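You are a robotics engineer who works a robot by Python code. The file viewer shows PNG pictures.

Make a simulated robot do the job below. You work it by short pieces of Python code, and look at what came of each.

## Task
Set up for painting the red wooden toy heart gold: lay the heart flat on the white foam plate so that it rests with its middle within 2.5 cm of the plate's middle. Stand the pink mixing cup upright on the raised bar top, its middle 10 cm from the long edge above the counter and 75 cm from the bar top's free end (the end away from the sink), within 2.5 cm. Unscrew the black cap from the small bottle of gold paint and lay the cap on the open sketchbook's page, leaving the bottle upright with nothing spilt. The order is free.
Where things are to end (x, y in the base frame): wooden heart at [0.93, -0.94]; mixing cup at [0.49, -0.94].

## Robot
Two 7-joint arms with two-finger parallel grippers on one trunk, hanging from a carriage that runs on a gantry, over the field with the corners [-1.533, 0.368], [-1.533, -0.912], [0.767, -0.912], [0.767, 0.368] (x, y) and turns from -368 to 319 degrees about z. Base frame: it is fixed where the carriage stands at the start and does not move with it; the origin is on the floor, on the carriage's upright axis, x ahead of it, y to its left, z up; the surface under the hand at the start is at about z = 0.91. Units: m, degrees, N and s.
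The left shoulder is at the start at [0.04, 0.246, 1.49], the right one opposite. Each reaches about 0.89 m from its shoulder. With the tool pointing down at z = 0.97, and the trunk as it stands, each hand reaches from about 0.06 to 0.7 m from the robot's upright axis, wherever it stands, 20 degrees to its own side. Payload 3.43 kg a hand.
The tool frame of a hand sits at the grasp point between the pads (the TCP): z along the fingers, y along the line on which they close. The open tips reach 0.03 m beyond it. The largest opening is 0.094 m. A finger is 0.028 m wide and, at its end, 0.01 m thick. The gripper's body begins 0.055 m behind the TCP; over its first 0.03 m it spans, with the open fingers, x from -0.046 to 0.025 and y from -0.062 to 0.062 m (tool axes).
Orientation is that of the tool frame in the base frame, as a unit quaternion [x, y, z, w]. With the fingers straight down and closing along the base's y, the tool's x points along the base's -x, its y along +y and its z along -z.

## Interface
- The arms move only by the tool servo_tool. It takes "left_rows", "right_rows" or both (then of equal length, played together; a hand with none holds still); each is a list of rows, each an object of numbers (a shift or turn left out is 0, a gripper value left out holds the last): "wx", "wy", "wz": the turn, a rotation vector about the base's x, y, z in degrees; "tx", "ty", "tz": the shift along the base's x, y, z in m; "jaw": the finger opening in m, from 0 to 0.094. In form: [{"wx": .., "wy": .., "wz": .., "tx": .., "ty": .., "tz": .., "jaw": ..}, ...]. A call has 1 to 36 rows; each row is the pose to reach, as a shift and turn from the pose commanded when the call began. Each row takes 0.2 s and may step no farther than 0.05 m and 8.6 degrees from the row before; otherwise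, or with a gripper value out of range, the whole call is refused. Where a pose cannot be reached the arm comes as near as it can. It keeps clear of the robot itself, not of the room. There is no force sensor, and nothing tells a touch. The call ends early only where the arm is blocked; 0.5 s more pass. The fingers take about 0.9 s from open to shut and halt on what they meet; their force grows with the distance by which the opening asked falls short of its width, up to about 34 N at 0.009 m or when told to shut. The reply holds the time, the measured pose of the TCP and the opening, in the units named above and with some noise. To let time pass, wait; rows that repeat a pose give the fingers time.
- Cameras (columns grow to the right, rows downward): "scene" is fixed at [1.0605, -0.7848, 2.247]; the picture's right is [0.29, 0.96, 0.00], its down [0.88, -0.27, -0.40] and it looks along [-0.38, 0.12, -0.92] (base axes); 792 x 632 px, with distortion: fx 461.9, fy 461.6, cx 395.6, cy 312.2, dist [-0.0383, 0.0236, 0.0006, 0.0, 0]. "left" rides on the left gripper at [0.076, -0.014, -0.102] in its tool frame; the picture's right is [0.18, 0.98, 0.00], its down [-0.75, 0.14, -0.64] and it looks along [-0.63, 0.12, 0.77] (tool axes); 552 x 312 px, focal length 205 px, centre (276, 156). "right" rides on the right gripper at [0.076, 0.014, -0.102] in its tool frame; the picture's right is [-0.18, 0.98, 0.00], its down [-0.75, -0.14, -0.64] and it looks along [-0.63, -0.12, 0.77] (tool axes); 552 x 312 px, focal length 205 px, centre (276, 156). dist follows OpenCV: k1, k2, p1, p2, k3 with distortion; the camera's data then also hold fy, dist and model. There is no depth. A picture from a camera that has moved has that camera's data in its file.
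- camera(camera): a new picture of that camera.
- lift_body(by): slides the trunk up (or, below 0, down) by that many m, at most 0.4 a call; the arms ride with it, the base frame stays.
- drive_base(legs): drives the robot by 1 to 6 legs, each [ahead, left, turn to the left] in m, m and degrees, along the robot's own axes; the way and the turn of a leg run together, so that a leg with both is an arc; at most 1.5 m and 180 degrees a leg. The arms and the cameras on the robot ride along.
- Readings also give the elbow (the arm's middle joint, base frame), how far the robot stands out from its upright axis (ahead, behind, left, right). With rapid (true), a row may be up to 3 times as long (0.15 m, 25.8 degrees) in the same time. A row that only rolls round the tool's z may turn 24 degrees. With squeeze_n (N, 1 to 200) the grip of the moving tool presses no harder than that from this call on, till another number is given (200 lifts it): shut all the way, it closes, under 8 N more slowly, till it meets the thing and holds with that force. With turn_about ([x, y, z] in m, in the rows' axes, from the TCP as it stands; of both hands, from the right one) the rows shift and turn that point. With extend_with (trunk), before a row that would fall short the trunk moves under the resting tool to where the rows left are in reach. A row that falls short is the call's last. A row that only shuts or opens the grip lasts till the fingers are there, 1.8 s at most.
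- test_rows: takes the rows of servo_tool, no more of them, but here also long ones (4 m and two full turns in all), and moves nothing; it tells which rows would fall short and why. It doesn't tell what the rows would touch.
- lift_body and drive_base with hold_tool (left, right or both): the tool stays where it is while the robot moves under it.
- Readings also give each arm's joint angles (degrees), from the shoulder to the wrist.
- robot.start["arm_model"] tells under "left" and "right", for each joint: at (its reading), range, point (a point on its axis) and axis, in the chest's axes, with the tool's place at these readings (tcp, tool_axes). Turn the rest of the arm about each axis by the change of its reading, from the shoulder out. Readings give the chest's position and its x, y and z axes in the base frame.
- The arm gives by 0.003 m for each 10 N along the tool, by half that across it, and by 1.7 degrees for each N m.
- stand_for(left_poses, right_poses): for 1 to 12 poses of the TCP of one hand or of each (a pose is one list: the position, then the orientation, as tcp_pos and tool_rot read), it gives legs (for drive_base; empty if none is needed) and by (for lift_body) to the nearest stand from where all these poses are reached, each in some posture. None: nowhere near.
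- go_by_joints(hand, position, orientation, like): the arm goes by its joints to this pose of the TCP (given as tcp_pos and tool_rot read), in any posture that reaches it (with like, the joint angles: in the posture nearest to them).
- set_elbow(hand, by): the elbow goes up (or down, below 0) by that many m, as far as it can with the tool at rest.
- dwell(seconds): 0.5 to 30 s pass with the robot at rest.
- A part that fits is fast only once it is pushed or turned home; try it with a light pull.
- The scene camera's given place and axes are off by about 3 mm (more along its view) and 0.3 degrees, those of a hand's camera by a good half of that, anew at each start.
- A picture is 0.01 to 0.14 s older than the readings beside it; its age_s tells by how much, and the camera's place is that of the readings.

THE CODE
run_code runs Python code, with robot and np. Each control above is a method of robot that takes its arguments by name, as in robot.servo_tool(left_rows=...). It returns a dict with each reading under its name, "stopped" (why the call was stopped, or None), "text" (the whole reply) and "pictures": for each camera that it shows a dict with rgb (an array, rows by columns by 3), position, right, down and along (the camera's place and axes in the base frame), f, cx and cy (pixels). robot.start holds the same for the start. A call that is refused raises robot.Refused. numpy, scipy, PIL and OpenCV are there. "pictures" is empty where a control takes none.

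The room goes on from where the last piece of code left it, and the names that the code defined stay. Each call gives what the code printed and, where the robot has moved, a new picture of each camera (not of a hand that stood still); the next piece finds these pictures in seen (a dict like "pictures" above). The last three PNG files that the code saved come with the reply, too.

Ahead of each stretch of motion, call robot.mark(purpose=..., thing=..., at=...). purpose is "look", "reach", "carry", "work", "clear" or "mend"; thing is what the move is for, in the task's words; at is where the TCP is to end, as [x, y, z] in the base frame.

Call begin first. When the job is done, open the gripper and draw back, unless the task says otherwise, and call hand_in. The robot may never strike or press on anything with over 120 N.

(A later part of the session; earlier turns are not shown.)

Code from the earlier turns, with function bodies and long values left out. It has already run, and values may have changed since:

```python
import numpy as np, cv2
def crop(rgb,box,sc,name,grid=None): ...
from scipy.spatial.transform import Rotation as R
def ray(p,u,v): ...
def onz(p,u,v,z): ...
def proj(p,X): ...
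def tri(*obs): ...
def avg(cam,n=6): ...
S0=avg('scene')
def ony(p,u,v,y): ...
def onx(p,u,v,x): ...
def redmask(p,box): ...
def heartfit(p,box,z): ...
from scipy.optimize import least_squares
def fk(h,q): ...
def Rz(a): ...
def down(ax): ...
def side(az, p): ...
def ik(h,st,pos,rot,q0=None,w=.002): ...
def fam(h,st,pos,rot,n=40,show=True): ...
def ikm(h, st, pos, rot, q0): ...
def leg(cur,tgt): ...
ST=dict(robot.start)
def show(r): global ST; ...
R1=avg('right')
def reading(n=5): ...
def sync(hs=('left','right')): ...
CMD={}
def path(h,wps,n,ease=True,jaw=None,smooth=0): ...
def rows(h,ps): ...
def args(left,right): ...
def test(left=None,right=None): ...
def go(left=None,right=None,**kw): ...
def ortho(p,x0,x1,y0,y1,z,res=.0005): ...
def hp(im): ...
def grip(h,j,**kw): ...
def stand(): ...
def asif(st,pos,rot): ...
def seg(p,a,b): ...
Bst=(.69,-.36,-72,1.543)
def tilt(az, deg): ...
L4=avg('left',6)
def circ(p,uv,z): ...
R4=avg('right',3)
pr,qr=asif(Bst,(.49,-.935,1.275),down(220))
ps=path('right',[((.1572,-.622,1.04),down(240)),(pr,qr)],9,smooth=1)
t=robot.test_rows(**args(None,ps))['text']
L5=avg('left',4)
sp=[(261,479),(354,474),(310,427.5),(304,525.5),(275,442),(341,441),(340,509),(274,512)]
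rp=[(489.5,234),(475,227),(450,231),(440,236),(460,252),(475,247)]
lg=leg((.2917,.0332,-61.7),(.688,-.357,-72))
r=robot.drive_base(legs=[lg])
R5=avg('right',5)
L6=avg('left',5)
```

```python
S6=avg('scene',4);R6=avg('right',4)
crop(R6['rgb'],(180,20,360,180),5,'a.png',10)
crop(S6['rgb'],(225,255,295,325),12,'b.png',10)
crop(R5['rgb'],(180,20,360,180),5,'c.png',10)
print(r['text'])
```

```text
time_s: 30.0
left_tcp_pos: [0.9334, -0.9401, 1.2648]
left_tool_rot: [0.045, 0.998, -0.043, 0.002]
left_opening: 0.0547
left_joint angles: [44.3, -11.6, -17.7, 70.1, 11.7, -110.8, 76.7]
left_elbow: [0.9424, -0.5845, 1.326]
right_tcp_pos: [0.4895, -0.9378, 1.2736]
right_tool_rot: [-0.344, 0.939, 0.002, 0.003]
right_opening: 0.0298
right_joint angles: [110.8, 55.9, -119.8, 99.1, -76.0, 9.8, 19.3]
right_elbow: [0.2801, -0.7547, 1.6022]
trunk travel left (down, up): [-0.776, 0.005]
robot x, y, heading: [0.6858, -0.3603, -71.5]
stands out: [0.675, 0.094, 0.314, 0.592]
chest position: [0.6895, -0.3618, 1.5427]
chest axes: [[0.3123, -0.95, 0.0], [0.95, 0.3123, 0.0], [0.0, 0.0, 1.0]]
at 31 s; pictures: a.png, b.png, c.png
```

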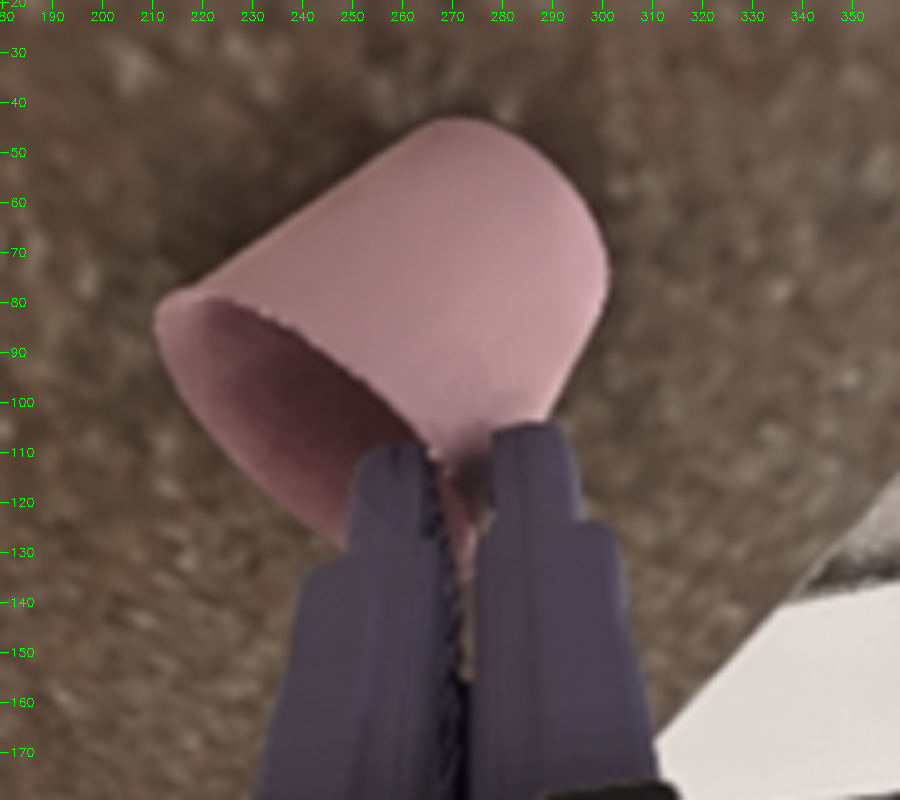

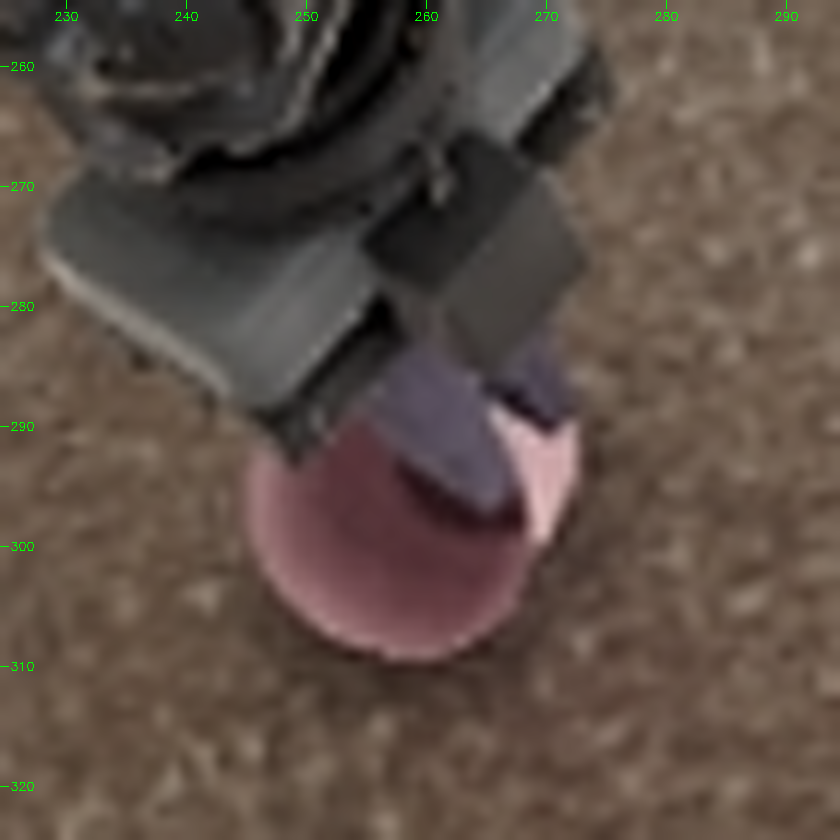

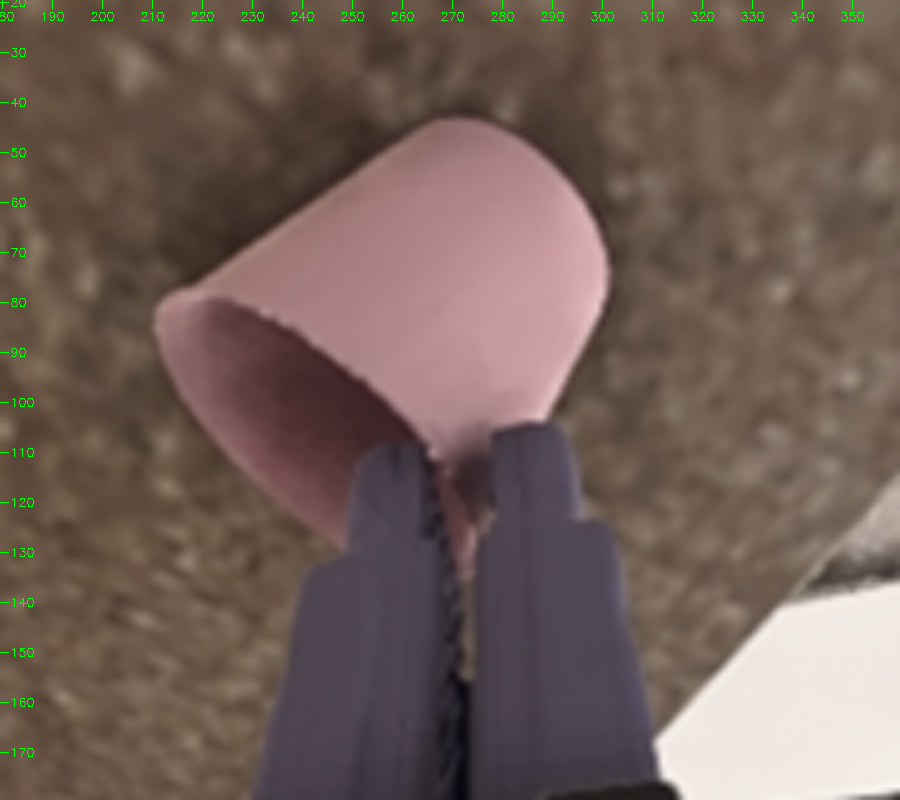

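```python
TH=np.linspace(0,2*np.pi,361)
def ring(c,a,rad):
    a=a/np.linalg.norm(a);u=np.cross(a,[1,0,0.01]);u/=np.linalg.norm(u);v=np.cross(a,u)
    return c+rad*(np.outer(np.cos(TH),u)+np.outer(np.sin(TH),v))
def dring(p,c,a,rad,pts):
    uv=proj(p,ring(c,a,rad)).astype(np.float32)
    return np.array([cv2.pointPolygonTest(uv,(float(x),float(y)),True) for x,y in pts])
def dhull(p,rings,pts):
    uv=cv2.convexHull(np.vstack([proj(p,r_) for r_ in rings]).astype(np.float32))
    return np.array([cv2.pointPolygonTest(uv,(float(x),float(y)),True) for x,y in pts])
up=np.array([0,0,1.])
rim4=[(226,147),(323,147),(274,108),(274,185),(240,172),(308,174),(240,119),(308,117)]
sil4=[(274,87),(262,90),(288,90),(254,96),(295,97),(247,107),(302,108)]
def f(x):
    c=x[:3];return np.r_[dring(R4,c,up,.030,rim4),dhull(R4,[ring(c,up,.030),ring(c-up*x[3],up,x[4])],sil4),(c[2]-x[3]-.91)*500]
x=least_squares(f,[.158,-.622,.96,.05,.02],diff_step=1e-4,x_scale=.01);print(x.x.round(4),x.fun.round(1));H,rb=x.x[3:]
rimR=[(210.5,83),(214,78.5),(222,78.5),(235,82.5),(250,93.5),(262,105.5),(268,115),(274,128),(248,129),(235,119),(222,106),(214,95)]
silR=[(270,43),(280,45),(290,52),(298,63),(301,73),(300,81),(262,46),(240,62),(294,93)]
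rimS=[(245,296),(247,302),(251,307),(258,309.5),(264,307.5),(268,302),(246,292)];silS=[(272.7,292),(271,298)]
def ax(x):return np.array([np.sin(x[3])*np.cos(x[4]),np.sin(x[3])*np.sin(x[4]),np.cos(x[3])])
def f(x):
    c=x[:3];a=ax(x);rr=[ring(c,a,.03),ring(c-a*H,a,rb)]
    return np.r_[dring(R6,c,a,.03,rimR),dhull(R6,rr,silR),.5*dring(S6,c,a,.03,rimS),.5*dhull(S6,rr,silS)]
x=least_squares(f,[.5,-.95,1.23,.9,-.8],diff_step=1e-4,x_scale=[.01,.01,.01,.3,.3]);print(x.x[:3].round(4),np.degrees(x.x[3:]).round(1),x.fun.round(1))
cc,ca=x.x[:3],ax(x.x);rr=[ring(cc,ca,.03),ring(cc-ca*H,ca,rb)]
print('lowest rim',rr[0][rr[0][:,2].argmin()].round(4),'highest rim',rr[0][rr[0][:,2].argmax()].round(4),'lowest base',rr[1][rr[1][:,2].argmin()].round(4))
q=R.from_quat(ST['right_tool_rot']);print('axis in tool',q.inv().apply(ca).round(3),'rim top in tool',q.inv().apply(rr[0][rr[0][:,2].argmax()]-ST['right_tcp_pos']).round(4))
# bar top height by texture, right camera vs scene and left vs right
for z in np.arange(1.165,1.19,.003):
    print(round(z,3),onz(R6,380,87,z).round(4),onz(R6,440,25,z).round(4),onz(S0,322,340,z).round(4))
```

```text
[ 0.159  -0.6208  0.9589  0.0501  0.021 ] [ 0.2  0.3  0.4 -0.7  0.8 -0.1  0.2 -0.9 -0.4 -0.3 -0.6 -0.4  0.5  0.4
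  1.2 -0.6]
[ 0.4974 -0.9623  1.2348] [ 44.4 -24.7] [ 0.1  0.7  0.7 -0.8 -0.6 -0.3  0.8  1.  -0.2  0.  -0.  -0.3 -0.  -0.7
 -0.9 -0.5  0.   0.5  0.2  1.4  0.6 -1.  -1.  -1.3 -1.  -0.2  0.8 -0.6
  0.6  0.3]
lowest rim [ 0.5169 -0.9712  1.2138] highest rim [ 0.4779 -0.9533  1.2558] lowest base [ 0.4792 -0.9539  1.1843]
axis in tool [-0.301 -0.632 -0.714] rim top in tool [ 0.019  -0.0044  0.0177]
1.165 [ 0.4393 -0.8399  1.165 ] [ 0.374  -0.8374  1.165 ] [ 0.6252 -0.8444  1.165 ]
1.168 [ 0.439  -0.8419  1.168 ] [ 0.3746 -0.8394  1.168 ] [ 0.6264 -0.8442  1.168 ]
1.171 [ 0.4387 -0.8438  1.171 ] [ 0.3753 -0.8414  1.171 ] [ 0.6276 -0.844   1.171 ]
1.174 [ 0.4385 -0.8458  1.174 ] [ 0.3759 -0.8434  1.174 ] [ 0.6288 -0.8439  1.174 ]
1.177 [ 0.4382 -0.8477  1.177 ] [ 0.3766 -0.8454  1.177 ] [ 0.6301 -0.8437  1.177 ]
1.18 [ 0.4379 -0.8497  1.18  ] [ 0.3773 -0.8474  1.18  ] [ 0.6313 -0.8436  1.18  ]
1.183 [ 0.4377 -0.8517  1.183 ] [ 0.3779 -0.8493  1.183 ] [ 0.6325 -0.8434  1.183 ]
1.186 [ 0.4374 -0.8536  1.186 ] [ 0.3786 -0.8513  1.186 ] [ 0.6337 -0.8432  1.186 ]
1.189 [ 0.4371 -0.8556  1.189 ] [ 0.3792 -0.8533  1.189 ] [ 0.6349 -0.8431  1.189 ]
at 31 s; pictures: none, as the robot has not moved
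```

```python
def hp2(im,a=2,b=10):
    g=cv2.cvtColor(im,cv2.COLOR_RGB2GRAY).astype(np.float32);return cv2.GaussianBlur(g,(0,0),a)-cv2.GaussianBlur(g,(0,0),b)
for name,p,box in(('R6 a',R6,(.40,.44,-1.03,-.88)),('R6 b',R6,(.42,.56,-1.12,-1.03)),('R6 c',R6,(.44,.52,-.91,-.86)),('L6',L6,(.82,.9,-1.15,-1.06))):
  for z in (1.165,1.172,1.179,1.186):
    x0,x1,y0,y1=box
    a=hp2(ortho(p,x0,x1,y0,y1,z,.001),1.5,7);b=hp2(ortho(S0,x0-.02,x1+.02,y0-.02,y1+.02,z,.001),.8,7)
    m=cv2.matchTemplate(b,a,cv2.TM_CCOEFF_NORMED);_,v,_,l=cv2.minMaxLoc(m);print(name,z,round(v,2),'scene minus hand dx,dy mm',l[1]-20,l[0]-20)
print('usb plug',tri((S0,251,516),(L6,152,115)),'plug end',tri((S0,261,522),(L6,172,131)))
crop(L6['rgb'],(130,0,440,210),3,'a.png',20)
crop(S0['rgb'],(240,505,280,535),20,'b.png',5)
crop(L6['rgb'],(140,100,200,150),14,'c.png',5)
```

```text
R6 a 1.165 0.22 scene minus hand dx,dy mm -11 -13
R6 a 1.172 0.21 scene minus hand dx,dy mm -7 -10
R6 a 1.179 0.18 scene minus hand dx,dy mm -3 -7
R6 a 1.186 0.14 scene minus hand dx,dy mm 2 -4
R6 b 1.165 0.25 scene minus hand dx,dy mm -16 -4
R6 b 1.172 0.26 scene minus hand dx,dy mm -9 -5
R6 b 1.179 0.28 scene minus hand dx,dy mm -2 -6
R6 b 1.186 0.27 scene minus hand dx,dy mm 6 -7
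R6 c 1.165 0.76 scene minus hand dx,dy mm -13 -14
R6 c 1.172 0.84 scene minus hand dx,dy mm -7 -10
R6 c 1.179 0.87 scene minus hand dx,dy mm -1 -6
R6 c 1.186 0.8 scene minus hand dx,dy mm 5 -2
L6 1.165 0.11 scene minus hand dx,dy mm 5 -14
L6 1.172 0.11 scene minus hand dx,dy mm 7 -17
L6 1.179 0.12 scene minus hand dx,dy mm 8 -12
L6 1.186 0.12 scene minus hand dx,dy mm 7 -9
usb plug (array([ 0.977 , -1.0801,  1.1796]), [0.0012, 0.0012]) plug end (array([ 0.9945, -1.0617,  1.1804]), [0.001, 0.001])
at 31 s; pictures: a.png, b.png, c.png
```

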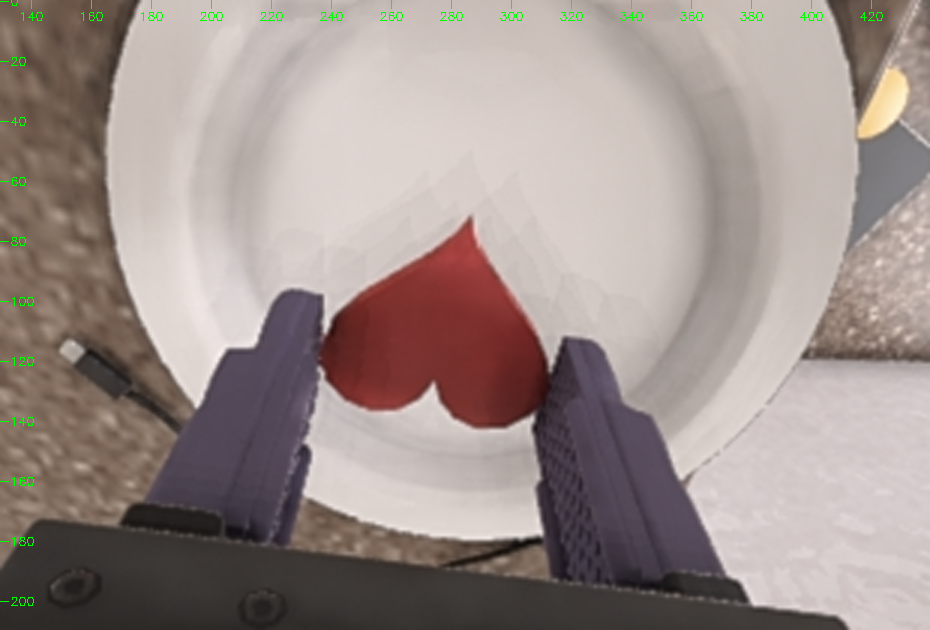

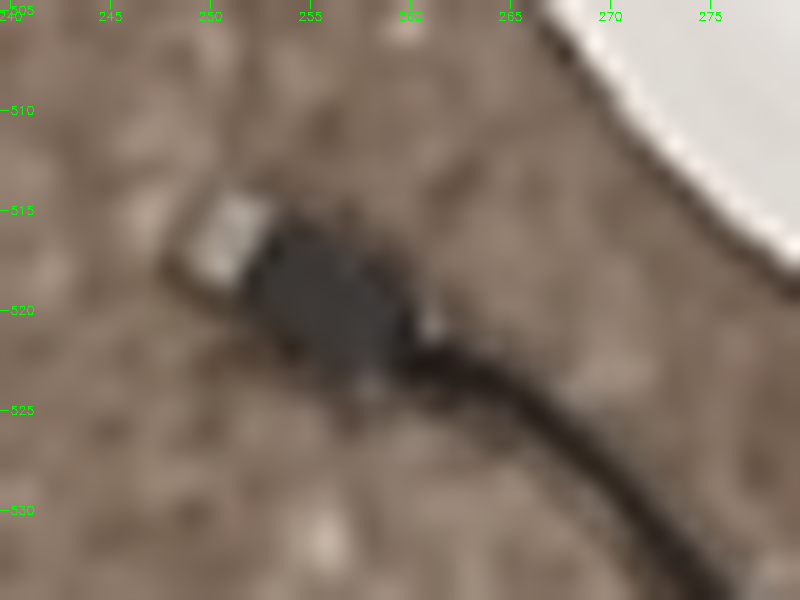

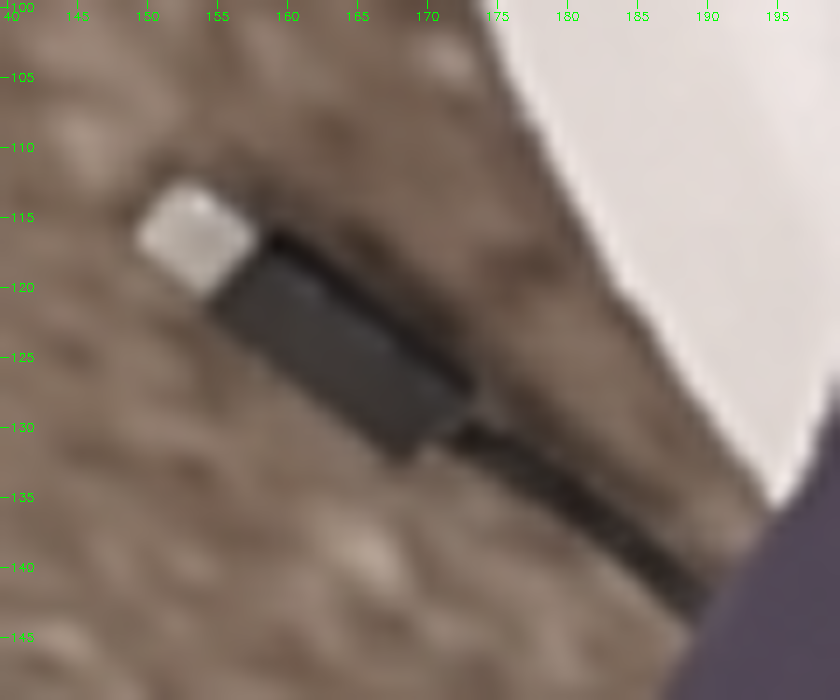

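```python
ZB=1.178
t0,q0=CMD['right'];base0=cc-ca*H
axr=np.cross(ca,up);ang=np.arcsin(np.linalg.norm(axr));axr/=np.linalg.norm(axr)
tgt=np.array([.488,-.941]);ps=[];n=11
for i in range(1,n+1):
    u=i/n;u=.5*u+.5*(3*u*u-2*u**3)
    Q=Rz(-30*u*u)*R.from_rotvec(axr*ang*u)
    b=np.r_[base0[:2]+(tgt-base0[:2])*u,1.1843+.003*u+rb*np.sin(ang*(1-u))]
    ps.append((b+Q.apply(t0-base0),Q*q0,None))
    print(ps[-1][0].round(3),'cam',(ps[-1][0]+ps[-1][1].apply([.085,.014,-.11])).round(3))
print(ps[-1][1].apply([0,0,1]))
t=robot.test_rows(**args(None,ps))['text'];print(t)
if 'every row' in t:
    robot.mark(purpose='mend',thing='pink mixing cup',at=[float(v) for v in ps[-1][0]])
    r=go(right=ps);R7=avg('right',4);S7=avg('scene',3)
    crop(R7['rgb'],(180,20,360,180),5,'a.png',10);crop(S7['rgb'],(225,260,305,330),12,'b.png',10)
```

```text
[ 0.488 -0.936  1.274] cam [ 0.409 -0.979  1.381]
[ 0.486 -0.934  1.274] cam [ 0.401 -0.973  1.378]
[ 0.483 -0.931  1.273] cam [ 0.391 -0.966  1.373]
[ 0.48  -0.928  1.272] cam [ 0.38  -0.956  1.366]
[ 0.478 -0.924  1.271] cam [ 0.37  -0.944  1.357]
[ 0.476 -0.92   1.268] cam [ 0.361 -0.929  1.347]
[ 0.475 -0.915  1.265] cam [ 0.355 -0.912  1.336]
[ 0.476 -0.91   1.262] cam [ 0.352 -0.894  1.325]
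[ 0.477 -0.905  1.259] cam [ 0.352 -0.876  1.314]
[ 0.479 -0.901  1.255] cam [ 0.354 -0.86   1.304]
[ 0.481 -0.898  1.253] cam [ 0.358 -0.848  1.297]
[ 0.41055065 -0.56724781 -0.71391743]
every row is in reach
stopped None t 34.0 base [0.6858, -0.3603, -71.5] chest [0.6894, -0.3618, 1.5427]
left [0.9334, -0.9402, 1.2649] z [ 0.    -0.086 -0.996] xaz 174.9 jaw 0.0547 q [44.3, -11.6, -17.7, 70.1, 11.7, -110.8, 76.7] el [0.9424, -0.5845, 1.326]
right [0.4798, -0.9001, 1.2536] z [ 0.409 -0.567 -0.715] xaz -162.8 jaw 0.0022 q [99.8, 94.2, -121.0, 128.8, -27.6, -20.3, 26.4] el [0.1457, -0.5817, 1.5253]
at 34 s; pictures: scene, right, a.png, b.png
```

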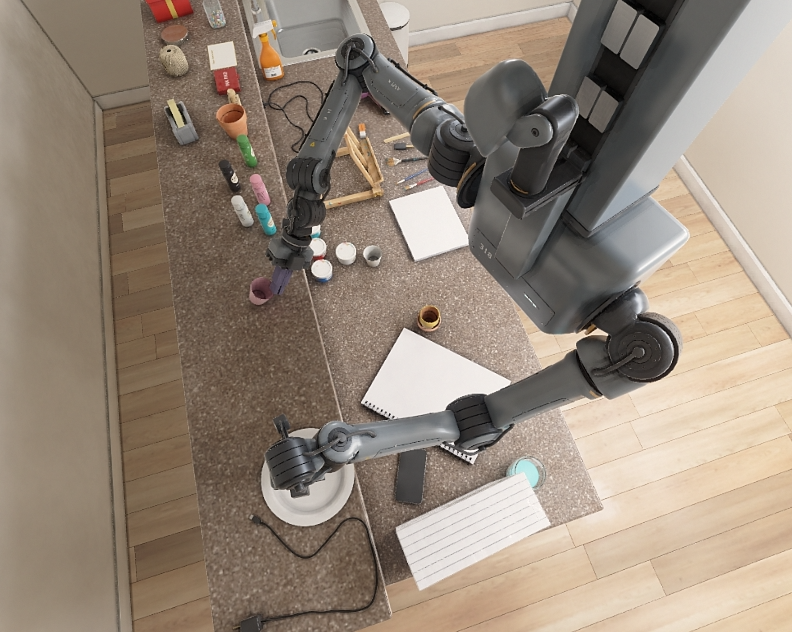

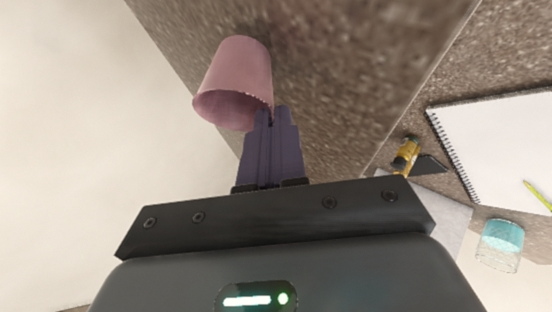

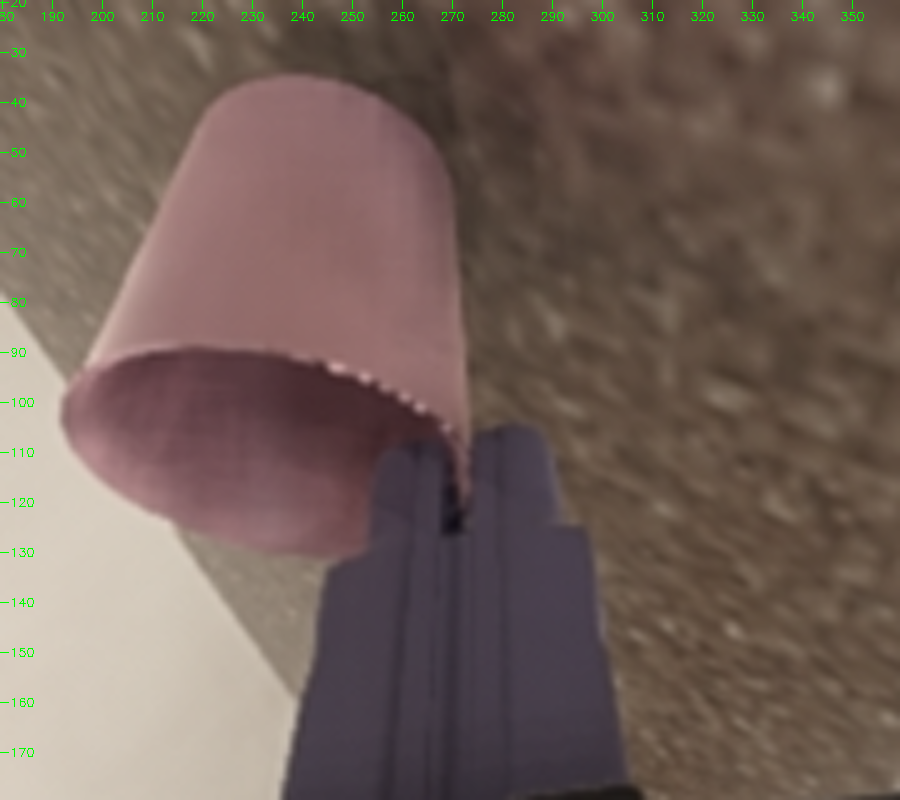

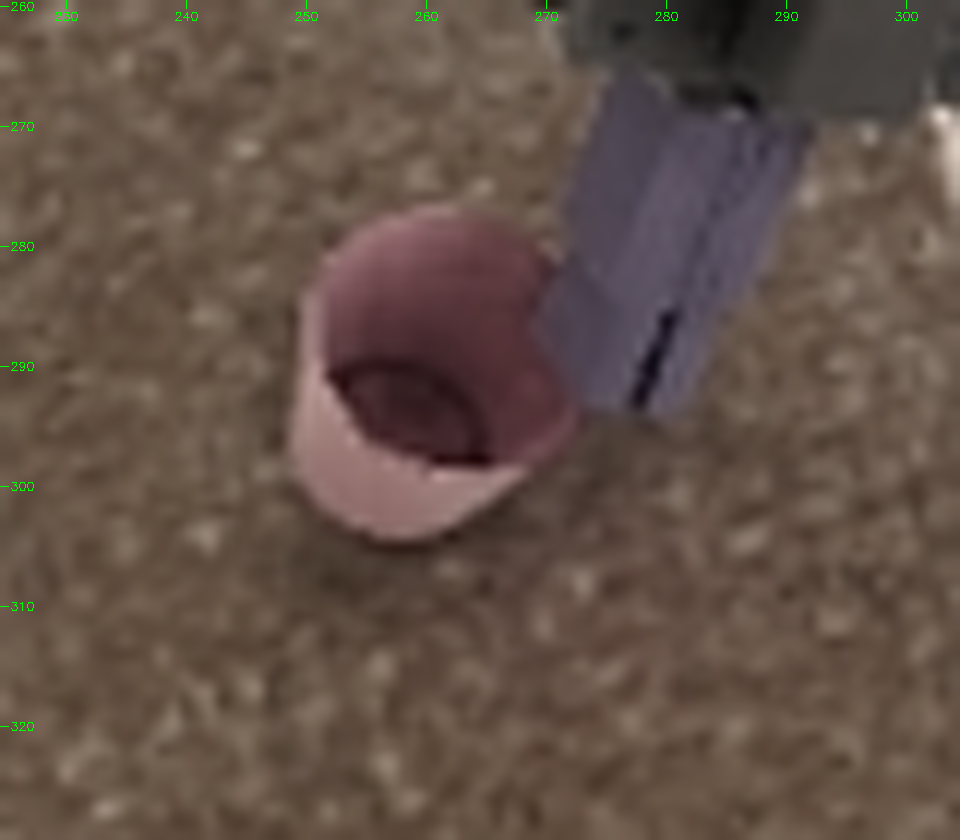

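```python
def fitcup(pR,rimR,silR,pS,rimS,silS,x0):
    def f(x):
        c=x[:3];a=np.array([x[3],x[4],1.]);a/=np.linalg.norm(a);rr=[ring(c,a,.03),ring(c-a*H,a,rb)]
        return np.r_[dring(pR,c,a,.03,rimR),dhull(pR,rr,silR),.5*dring(pS,c,a,.03,rimS),.5*dhull(pS,rr,silS)]
    def jac(x):
        st=np.array([3e-4]*3+[5e-3]*2);return np.stack([(f(x+np.eye(5)[k]*st[k])-f(x-np.eye(5)[k]*st[k]))/(2*st[k]) for k in range(5)],1)
    x=least_squares(f,x0,jac=jac,x_scale=[.01,.01,.01,.3,.3]);c=x.x[:3];a=np.array([x.x[3],x.x[4],1.]);a/=np.linalg.norm(a)
    rr=[ring(c,a,.03),ring(c-a*H,a,rb)]
    print('rim',c.round(4),'axis',a.round(3),'tilt',np.degrees(np.arccos(a[2])).round(1),'base',(c-a*H).round(4),'lowest',rr[1][rr[1][:,2].argmin()].round(4),x.fun.round(1))
    return c,a
cc,ca=fitcup(R7,[(191.7,102),(196,93.5),(210,89.3),(230,89),(250,93.5),(264,102),(271,111),(248,130.7),(230,129),(214,124),(200,114)],[(238,34.3),(228,36),(221,42),(252,37),(262,43),(269,54),(210,64),(271.5,80)],
   S7,[(261,276.5),(254,279),(250,285),(268,279),(272.3,294),(268,298),(262,298.3)],[(248.7,296),(251,301.5),(257,304.5),(262,303)],[.487,-.94,1.235,0,.3])
q=R.from_quat(ST['right_tool_rot']);print('axis in tool',q.inv().apply(ca).round(3),'rim c in tool',q.inv().apply(cc-ST['right_tcp_pos']).round(4))
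```

```text
rim [ 0.4833 -0.9432  1.245 ] axis [0.14  0.455 0.88 ] tilt 28.4 base [ 0.4763 -0.966   1.201 ] lowest [ 0.4817 -0.9484  1.191 ] [ 0.5  0.5  0.8 -0.2 -1.   0.   1.7 -0.6 -1.1 -1.1  0.6 -0.8 -0.7  0.3
 -1.1 -1.   0.3  0.8  0.6  0.2 -0.3 -0.9  0.9  1.   0.2 -0.1 -1.2 -1.4
 -1.1 -0.2]
axis in tool [-0.519 -0.208 -0.829] rim c in tool [ 0.0115 -0.0281  0.032 ]
at 34 s; pictures: none, as the robot has not moved
```

```python
def rightup(zend,yaw,n,tgt=(.488,-.941)):
    t0,q0=CMD['right'];base0=cc-ca*H
    axr=np.cross(ca,up);ang=np.arcsin(np.linalg.norm(axr));axr/=np.linalg.norm(axr);zl=base0[2]-rb*np.sin(ang);ps=[]
    for i in range(1,n+1):
        u=i/n;u=.5*u+.5*(3*u*u-2*u**3)
        Q=Rz(yaw*u)*R.from_rotvec(axr*ang*u)
        b=np.r_[base0[:2]+(np.array(tgt)-base0[:2])*u,zl+(zend-zl)*u+rb*np.sin(ang*(1-u))]
        ps.append((b+Q.apply(t0-base0),Q*q0,None))
    return ps
ps=rightup(1.186,-15,7)
for p,q,_ in ps:print(p.round(3),'cam',(p+q.apply([.085,.014,-.11])).round(3),'wrist',(p+q.apply([0,0,-.19])).round(3))
t=robot.test_rows(**args(None,ps))['text'];print(t)
if 'every row' in t:
    robot.mark(purpose='mend',thing='pink mixing cup',at=[float(v) for v in ps[-1][0]])
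    r=go(right=ps);R8=avg('right',4);S8=avg('scene',3)
    crop(R8['rgb'],(180,20,360,180),5,'a.png',10);crop(S8['rgb'],(225,260,305,330),12,'b.png',10)
```

```text
[ 0.483 -0.898  1.255] cam [ 0.36  -0.847  1.299] wrist [ 0.405 -0.795  1.394]
[ 0.485 -0.898  1.257] cam [ 0.364 -0.846  1.302] wrist [ 0.408 -0.802  1.401]
[ 0.488 -0.899  1.259] cam [ 0.367 -0.845  1.305] wrist [ 0.411 -0.81   1.408]
[ 0.49  -0.901  1.261] cam [ 0.37  -0.845  1.307] wrist [ 0.411 -0.82   1.414]
[ 0.492 -0.902  1.263] cam [ 0.373 -0.844  1.308] wrist [ 0.41  -0.829  1.418]
[ 0.492 -0.903  1.263] cam [ 0.374 -0.844  1.308] wrist [ 0.408 -0.837  1.42 ]
[ 0.492 -0.904  1.263] cam [ 0.375 -0.843  1.307] wrist [ 0.406 -0.842  1.421]
every row is in reach
stopped None t 35.9 base [0.6858, -0.3603, -71.5] chest [0.6894, -0.3617, 1.5427]
left [0.9333, -0.94, 1.2648] z [ 0.    -0.086 -0.996] xaz 174.9 jaw 0.0547 q [44.3, -11.6, -17.7, 70.1, 11.7, -110.8, 76.7] el [0.9424, -0.5845, 1.326]
right [0.4926, -0.9038, 1.2639] z [ 0.46  -0.323 -0.827] xaz 170.2 jaw 0.0022 q [102.7, 86.7, -114.6, 121.0, -45.3, -2.8, 63.0] el [0.1649, -0.6292, 1.5388]
at 36 s; pictures: scene, right, a.png, b.png
```

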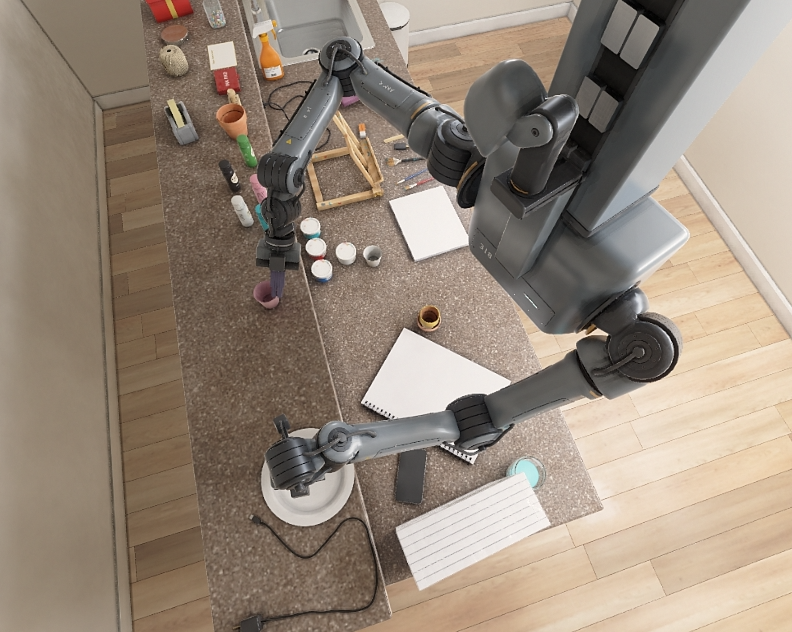

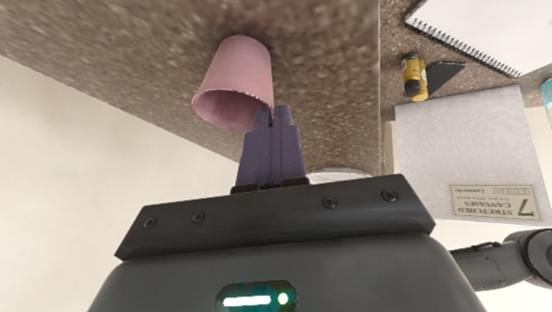

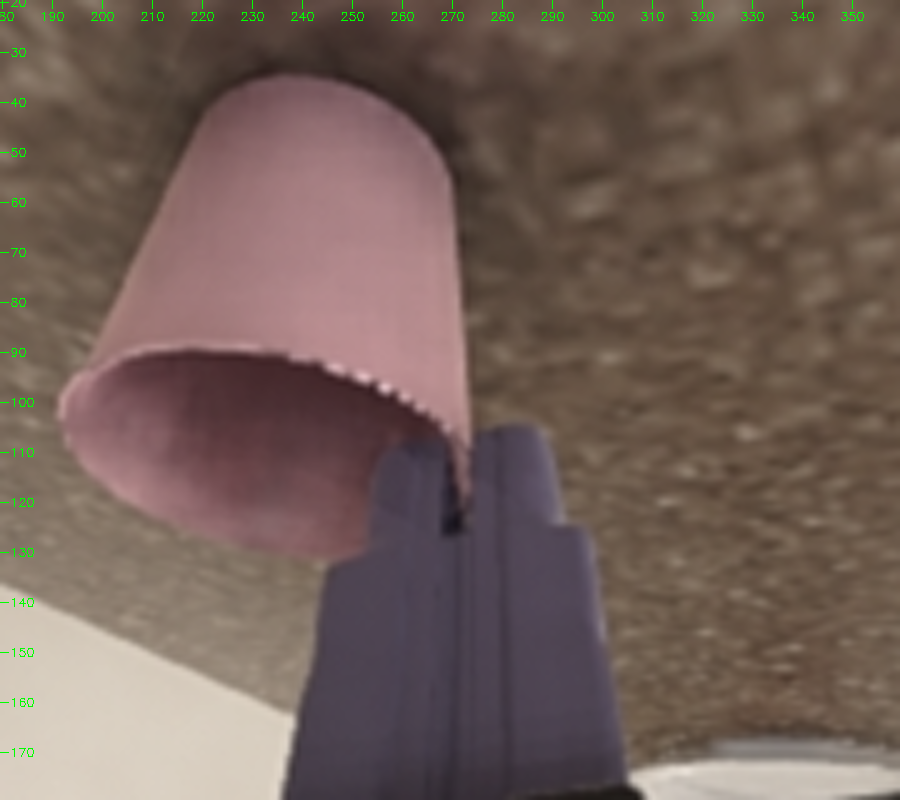

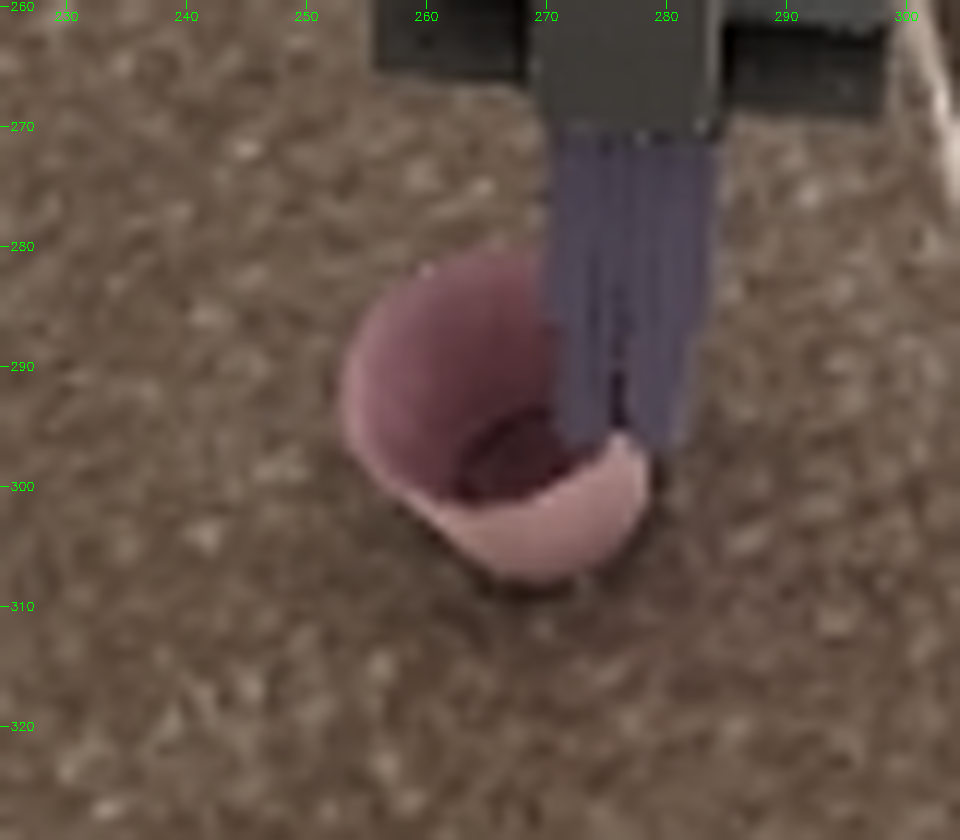

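```python
cc,ca=fitcup(R8,[(191.7,102),(196,93.5),(210,89.3),(230,89),(250,93.5),(264,102),(271,111),(248,131),(230,129.3),(214,124),(200,114)],[(238,34.3),(228,36),(221,42),(252,37),(262,43),(269,54),(210,64),(271.5,80)],
   S8,[(266,280),(258,283),(253,292),(256,299),(263,302),(270,300.7)],[(269,307.8),(275,305.5),(278.5,300),(263,305.5)],[.487,-.94,1.235,0,0])
b=cc-ca*H
if ca[2]>.99 and abs(b[2]-1.186)<.004:
    p,q=CMD['right'];pd=p+[0,0,1.1785-b[2]]
    robot.mark(purpose='carry',thing='pink mixing cup',at=[float(v) for v in pd])
    r=go(right=path('right',[(pd,q)],3))
    robot.mark(purpose='clear',thing='pink mixing cup',at=[float(v) for v in pd+[0,0,.05]])
    r=grip('right',.024)
    R9=avg('right',3);crop(R9['rgb'],(180,10,360,180),5,'a.png',10)
```

```text
rim [ 0.4883 -0.9392  1.2369] axis [-0.005 -0.002  1.   ] tilt 0.3 base [ 0.4886 -0.9392  1.1869] lowest [ 0.4684 -0.9449  1.1867] [ 0.5  0.4  0.7 -0.2 -1.1 -0.   1.7 -0.7 -1.2 -1.   0.7 -0.9 -0.7  0.2
 -1.1 -1.   0.3  0.7  0.7  0.3 -0.3 -1.  -0.9 -0.6 -0.1 -0.8  0.   0.8
 -1.3]
stopped None t 36.7 base [0.6858, -0.3603, -71.5] chest [0.6893, -0.362, 1.5429]
left [0.9331, -0.9404, 1.265] z [ 0.    -0.088 -0.996] xaz 174.9 jaw 0.0547 q [44.2, -11.6, -17.7, 70.1, 11.7, -110.8, 76.7] el [0.9424, -0.5845, 1.326]
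right [0.4919, -0.905, 1.2617] z [ 0.464 -0.326 -0.824] xaz 170.6 jaw 0.0022 q [101.9, 86.6, -114.8, 120.8, -44.1, -3.1, 62.4] el [0.1649, -0.6292, 1.5388]
stopped None t 37.5 base [0.6858, -0.3603, -71.5] chest [0.6895, -0.3618, 1.5427]
left [0.9334, -0.9401, 1.2649] z [ 0.    -0.086 -0.996] xaz 174.9 jaw 0.0547 q [44.3, -11.6, -17.7, 70.1, 11.7, -110.8, 76.7] el [0.9424, -0.5845, 1.326]
right [0.4923, -0.9035, 1.2569] z [ 0.455 -0.325 -0.829] xaz 170.5 jaw 0.0245 q [101.7, 86.3, -115.1, 120.8, -44.1, -3.6, 62.3] el [0.1654, -0.6323, 1.5396]
at 38 s; pictures: scene, right, a.png
```

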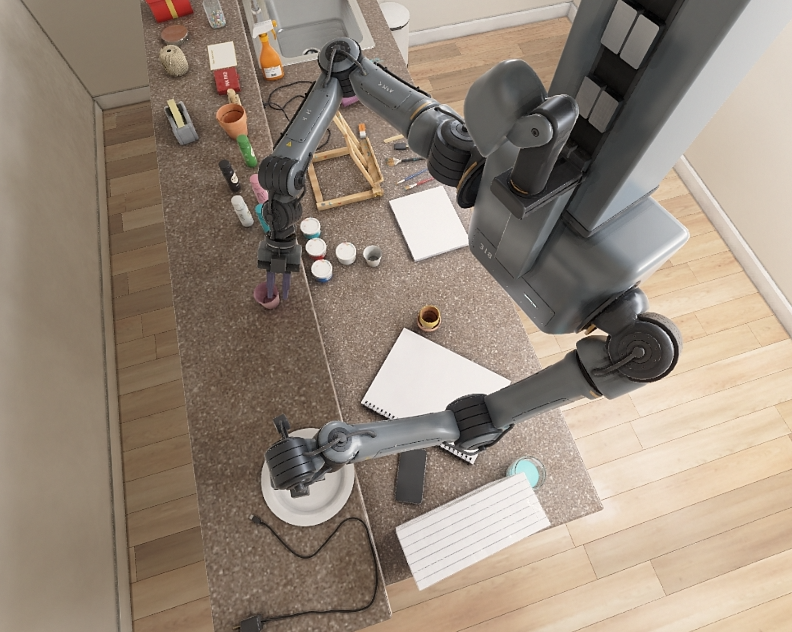

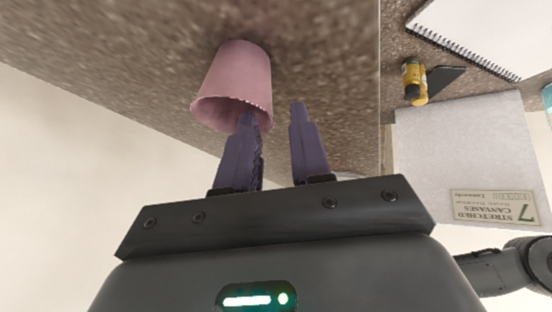

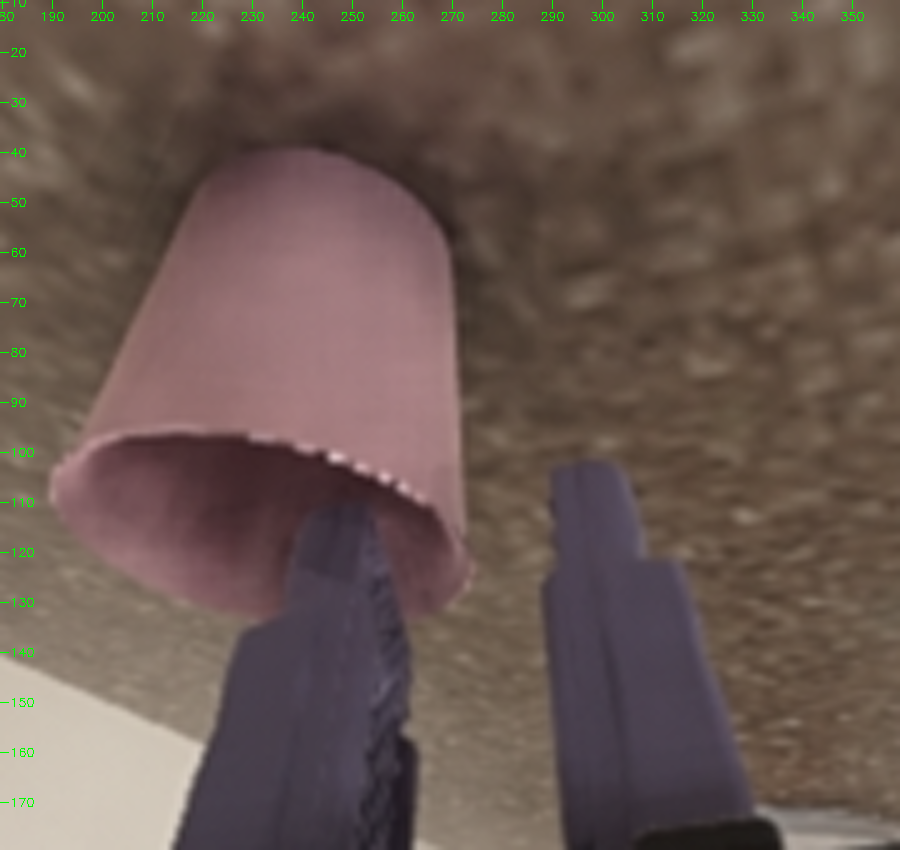

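```python
pl6=[(165.3,50),(173,5),(172,100),(194,136),(240,169),(290,180),(360,159),(398,117),(415.5,55),(410,5)]
for z in(1.195,1.2,1.205):print(z,circ(L6,pl6,z),circ(S0,sp,z))
p,q=CMD['right']
pr=path('right',[(p+[0,.002,.045],q),((.56,-.82,1.295),tilt(-35,20)*down(190)),((.63,-.745,1.26),down(200))],9,jaw=[.024,.024,.024]+[.048]*6,smooth=1)
pl=path('left',[((.9355,-.943,1.24),down(175)),((.9355,-.943,1.221),down(175))],7)
t=robot.test_rows(**args(pl,pr))['text'];print(t);print([a[0].round(3) for a in pr])
if 'every row' in t:
    robot.mark(purpose='carry',thing='red wooden heart',at=[.9355,-.943,1.216])
    r=go(left=pl,right=pr);L7=avg('left',3);crop(L7['rgb'],(180,40,380,190),5,'a.png',10)
```

```text
1.195 (array([ 0.9324, -0.9392]), np.float64(0.2072), np.float64(0.00078)) (array([ 0.9301, -0.945 ]), np.float64(0.2016), np.float64(0.00108))
1.2 (array([ 0.9302, -0.9392]), np.float64(0.2011), np.float64(0.00075)) (array([ 0.9307, -0.9442]), np.float64(0.2007), np.float64(0.00107))
1.205 (array([ 0.928 , -0.9392]), np.float64(0.1951), np.float64(0.00073)) (array([ 0.9313, -0.9435]), np.float64(0.1997), np.float64(0.00107))
every row is in reach
[array([ 0.494, -0.901,  1.28 ]), array([ 0.502, -0.891,  1.295]), array([ 0.517, -0.872,  1.298]), array([ 0.535, -0.85 ,  1.297]), array([ 0.554, -0.827,  1.294]), array([ 0.575, -0.804,  1.287]), array([ 0.596, -0.781,  1.277]), array([ 0.615, -0.762,  1.268]), array([ 0.63 , -0.745,  1.26 ])]
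stopped None t 39.8 base [0.6857, -0.3603, -71.5] chest [0.6892, -0.3616, 1.5435]
left [0.9343, -0.9427, 1.2202] z [-0.004 -0.006 -1.   ] xaz 175.0 jaw 0.0547 q [45.0, -12.5, -16.3, 61.0, 10.7, -107.3, 76.7] el [0.9363, -0.5882, 1.3329]
right [0.6309, -0.7451, 1.2574] z [-0.004  0.001 -1.   ] xaz -160.3 jaw 0.0485 q [106.7, 40.4, -113.6, 131.9, -72.4, 1.3, 87.6] el [0.3646, -0.7939, 1.6094]
at 40 s; pictures: scene, right, left, a.png
```

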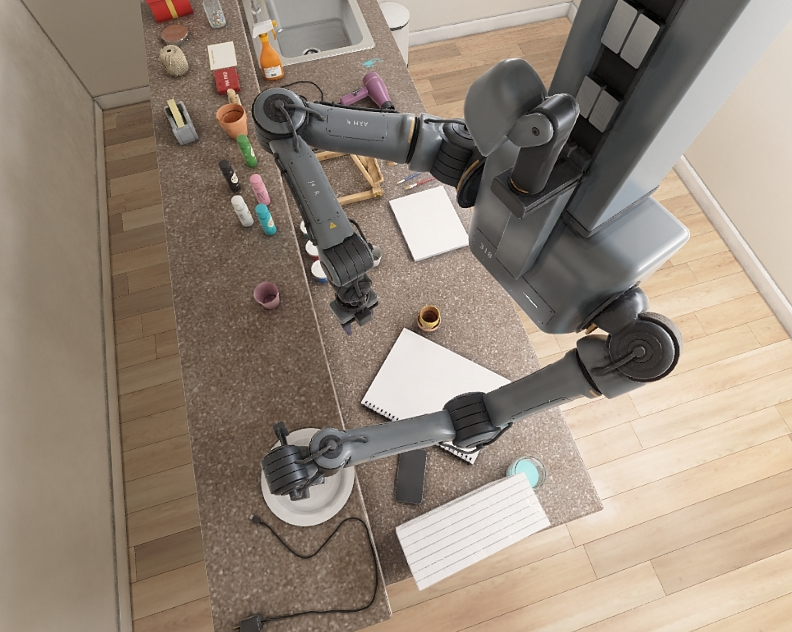

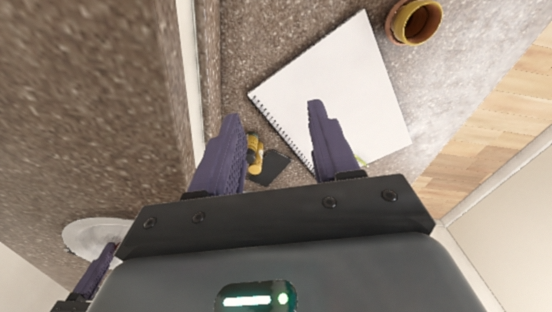

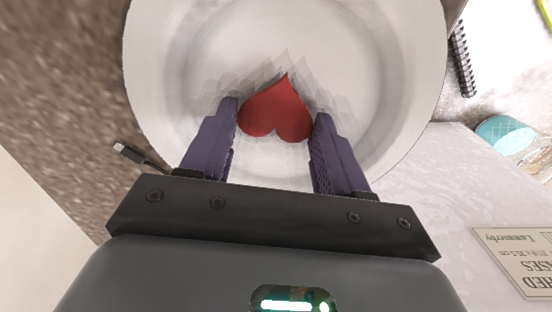

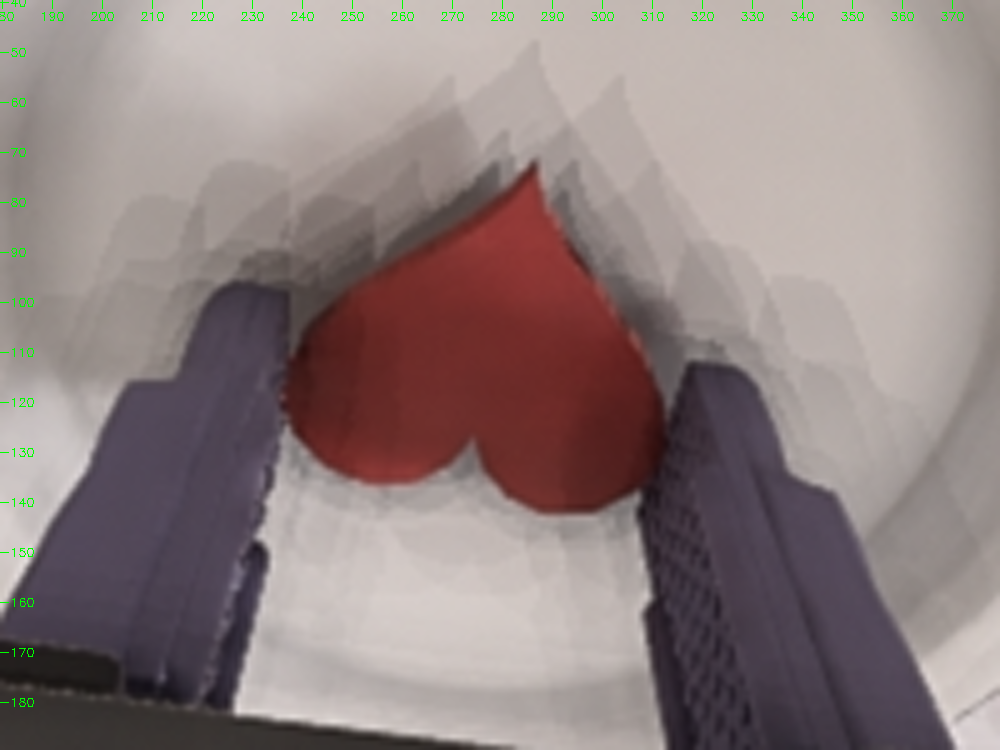

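```python
r=go(left=path('left',[((.9355,-.943,1.2165),down(175))],2))
robot.mark(purpose='clear',thing='red wooden heart',at=[.93,-.92,1.26])
r=grip('left',.068)
L8=avg('left',3);crop(L8['rgb'],(180,40,380,190),5,'a.png',10)
print('cap',tri((S0,376.7,435.3),(L4,117.5,133.5)),'gold',tri((S0,386,444.6),(L4,128.7,148)))
```

```text
stopped None t 40.5 base [0.6858, -0.3603, -71.5] chest [0.6893, -0.3616, 1.5435]
left [0.9328, -0.9428, 1.216] z [-0.004 -0.006 -1.   ] xaz 175.0 jaw 0.0547 q [44.8, -12.5, -16.3, 60.6, 10.7, -106.8, 76.7] el [0.9395, -0.589, 1.3321]
right [0.6307, -0.7448, 1.2577] z [-0.002  0.002 -1.   ] xaz -160.3 jaw 0.0485 q [106.8, 40.5, -113.6, 132.0, -72.4, 1.3, 87.5] el [0.3624, -0.7925, 1.6092]
stopped None t 41.3 base [0.6858, -0.3603, -71.5] chest [0.6893, -0.3616, 1.5435]
left [0.9327, -0.9431, 1.2159] z [-0.002  0.004 -1.   ] xaz 175.0 jaw 0.0676 q [45.3, -12.6, -16.4, 59.9, 10.7, -106.9, 76.8] el [0.9349, -0.592, 1.3311]
right [0.6307, -0.7449, 1.2577] z [-0.002  0.002 -1.   ] xaz -160.3 jaw 0.0485 q [106.8, 40.5, -113.6, 132.0, -72.4, 1.3, 87.5] el [0.3624, -0.7925, 1.6092]
cap (array([ 0.864 , -0.7757,  1.002 ]), [0.0016, 0.0016]) gold (array([ 0.8944, -0.7587,  1.0039]), [0.0018, 0.0018])
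at 41 s; pictures: scene, left, a.png
```

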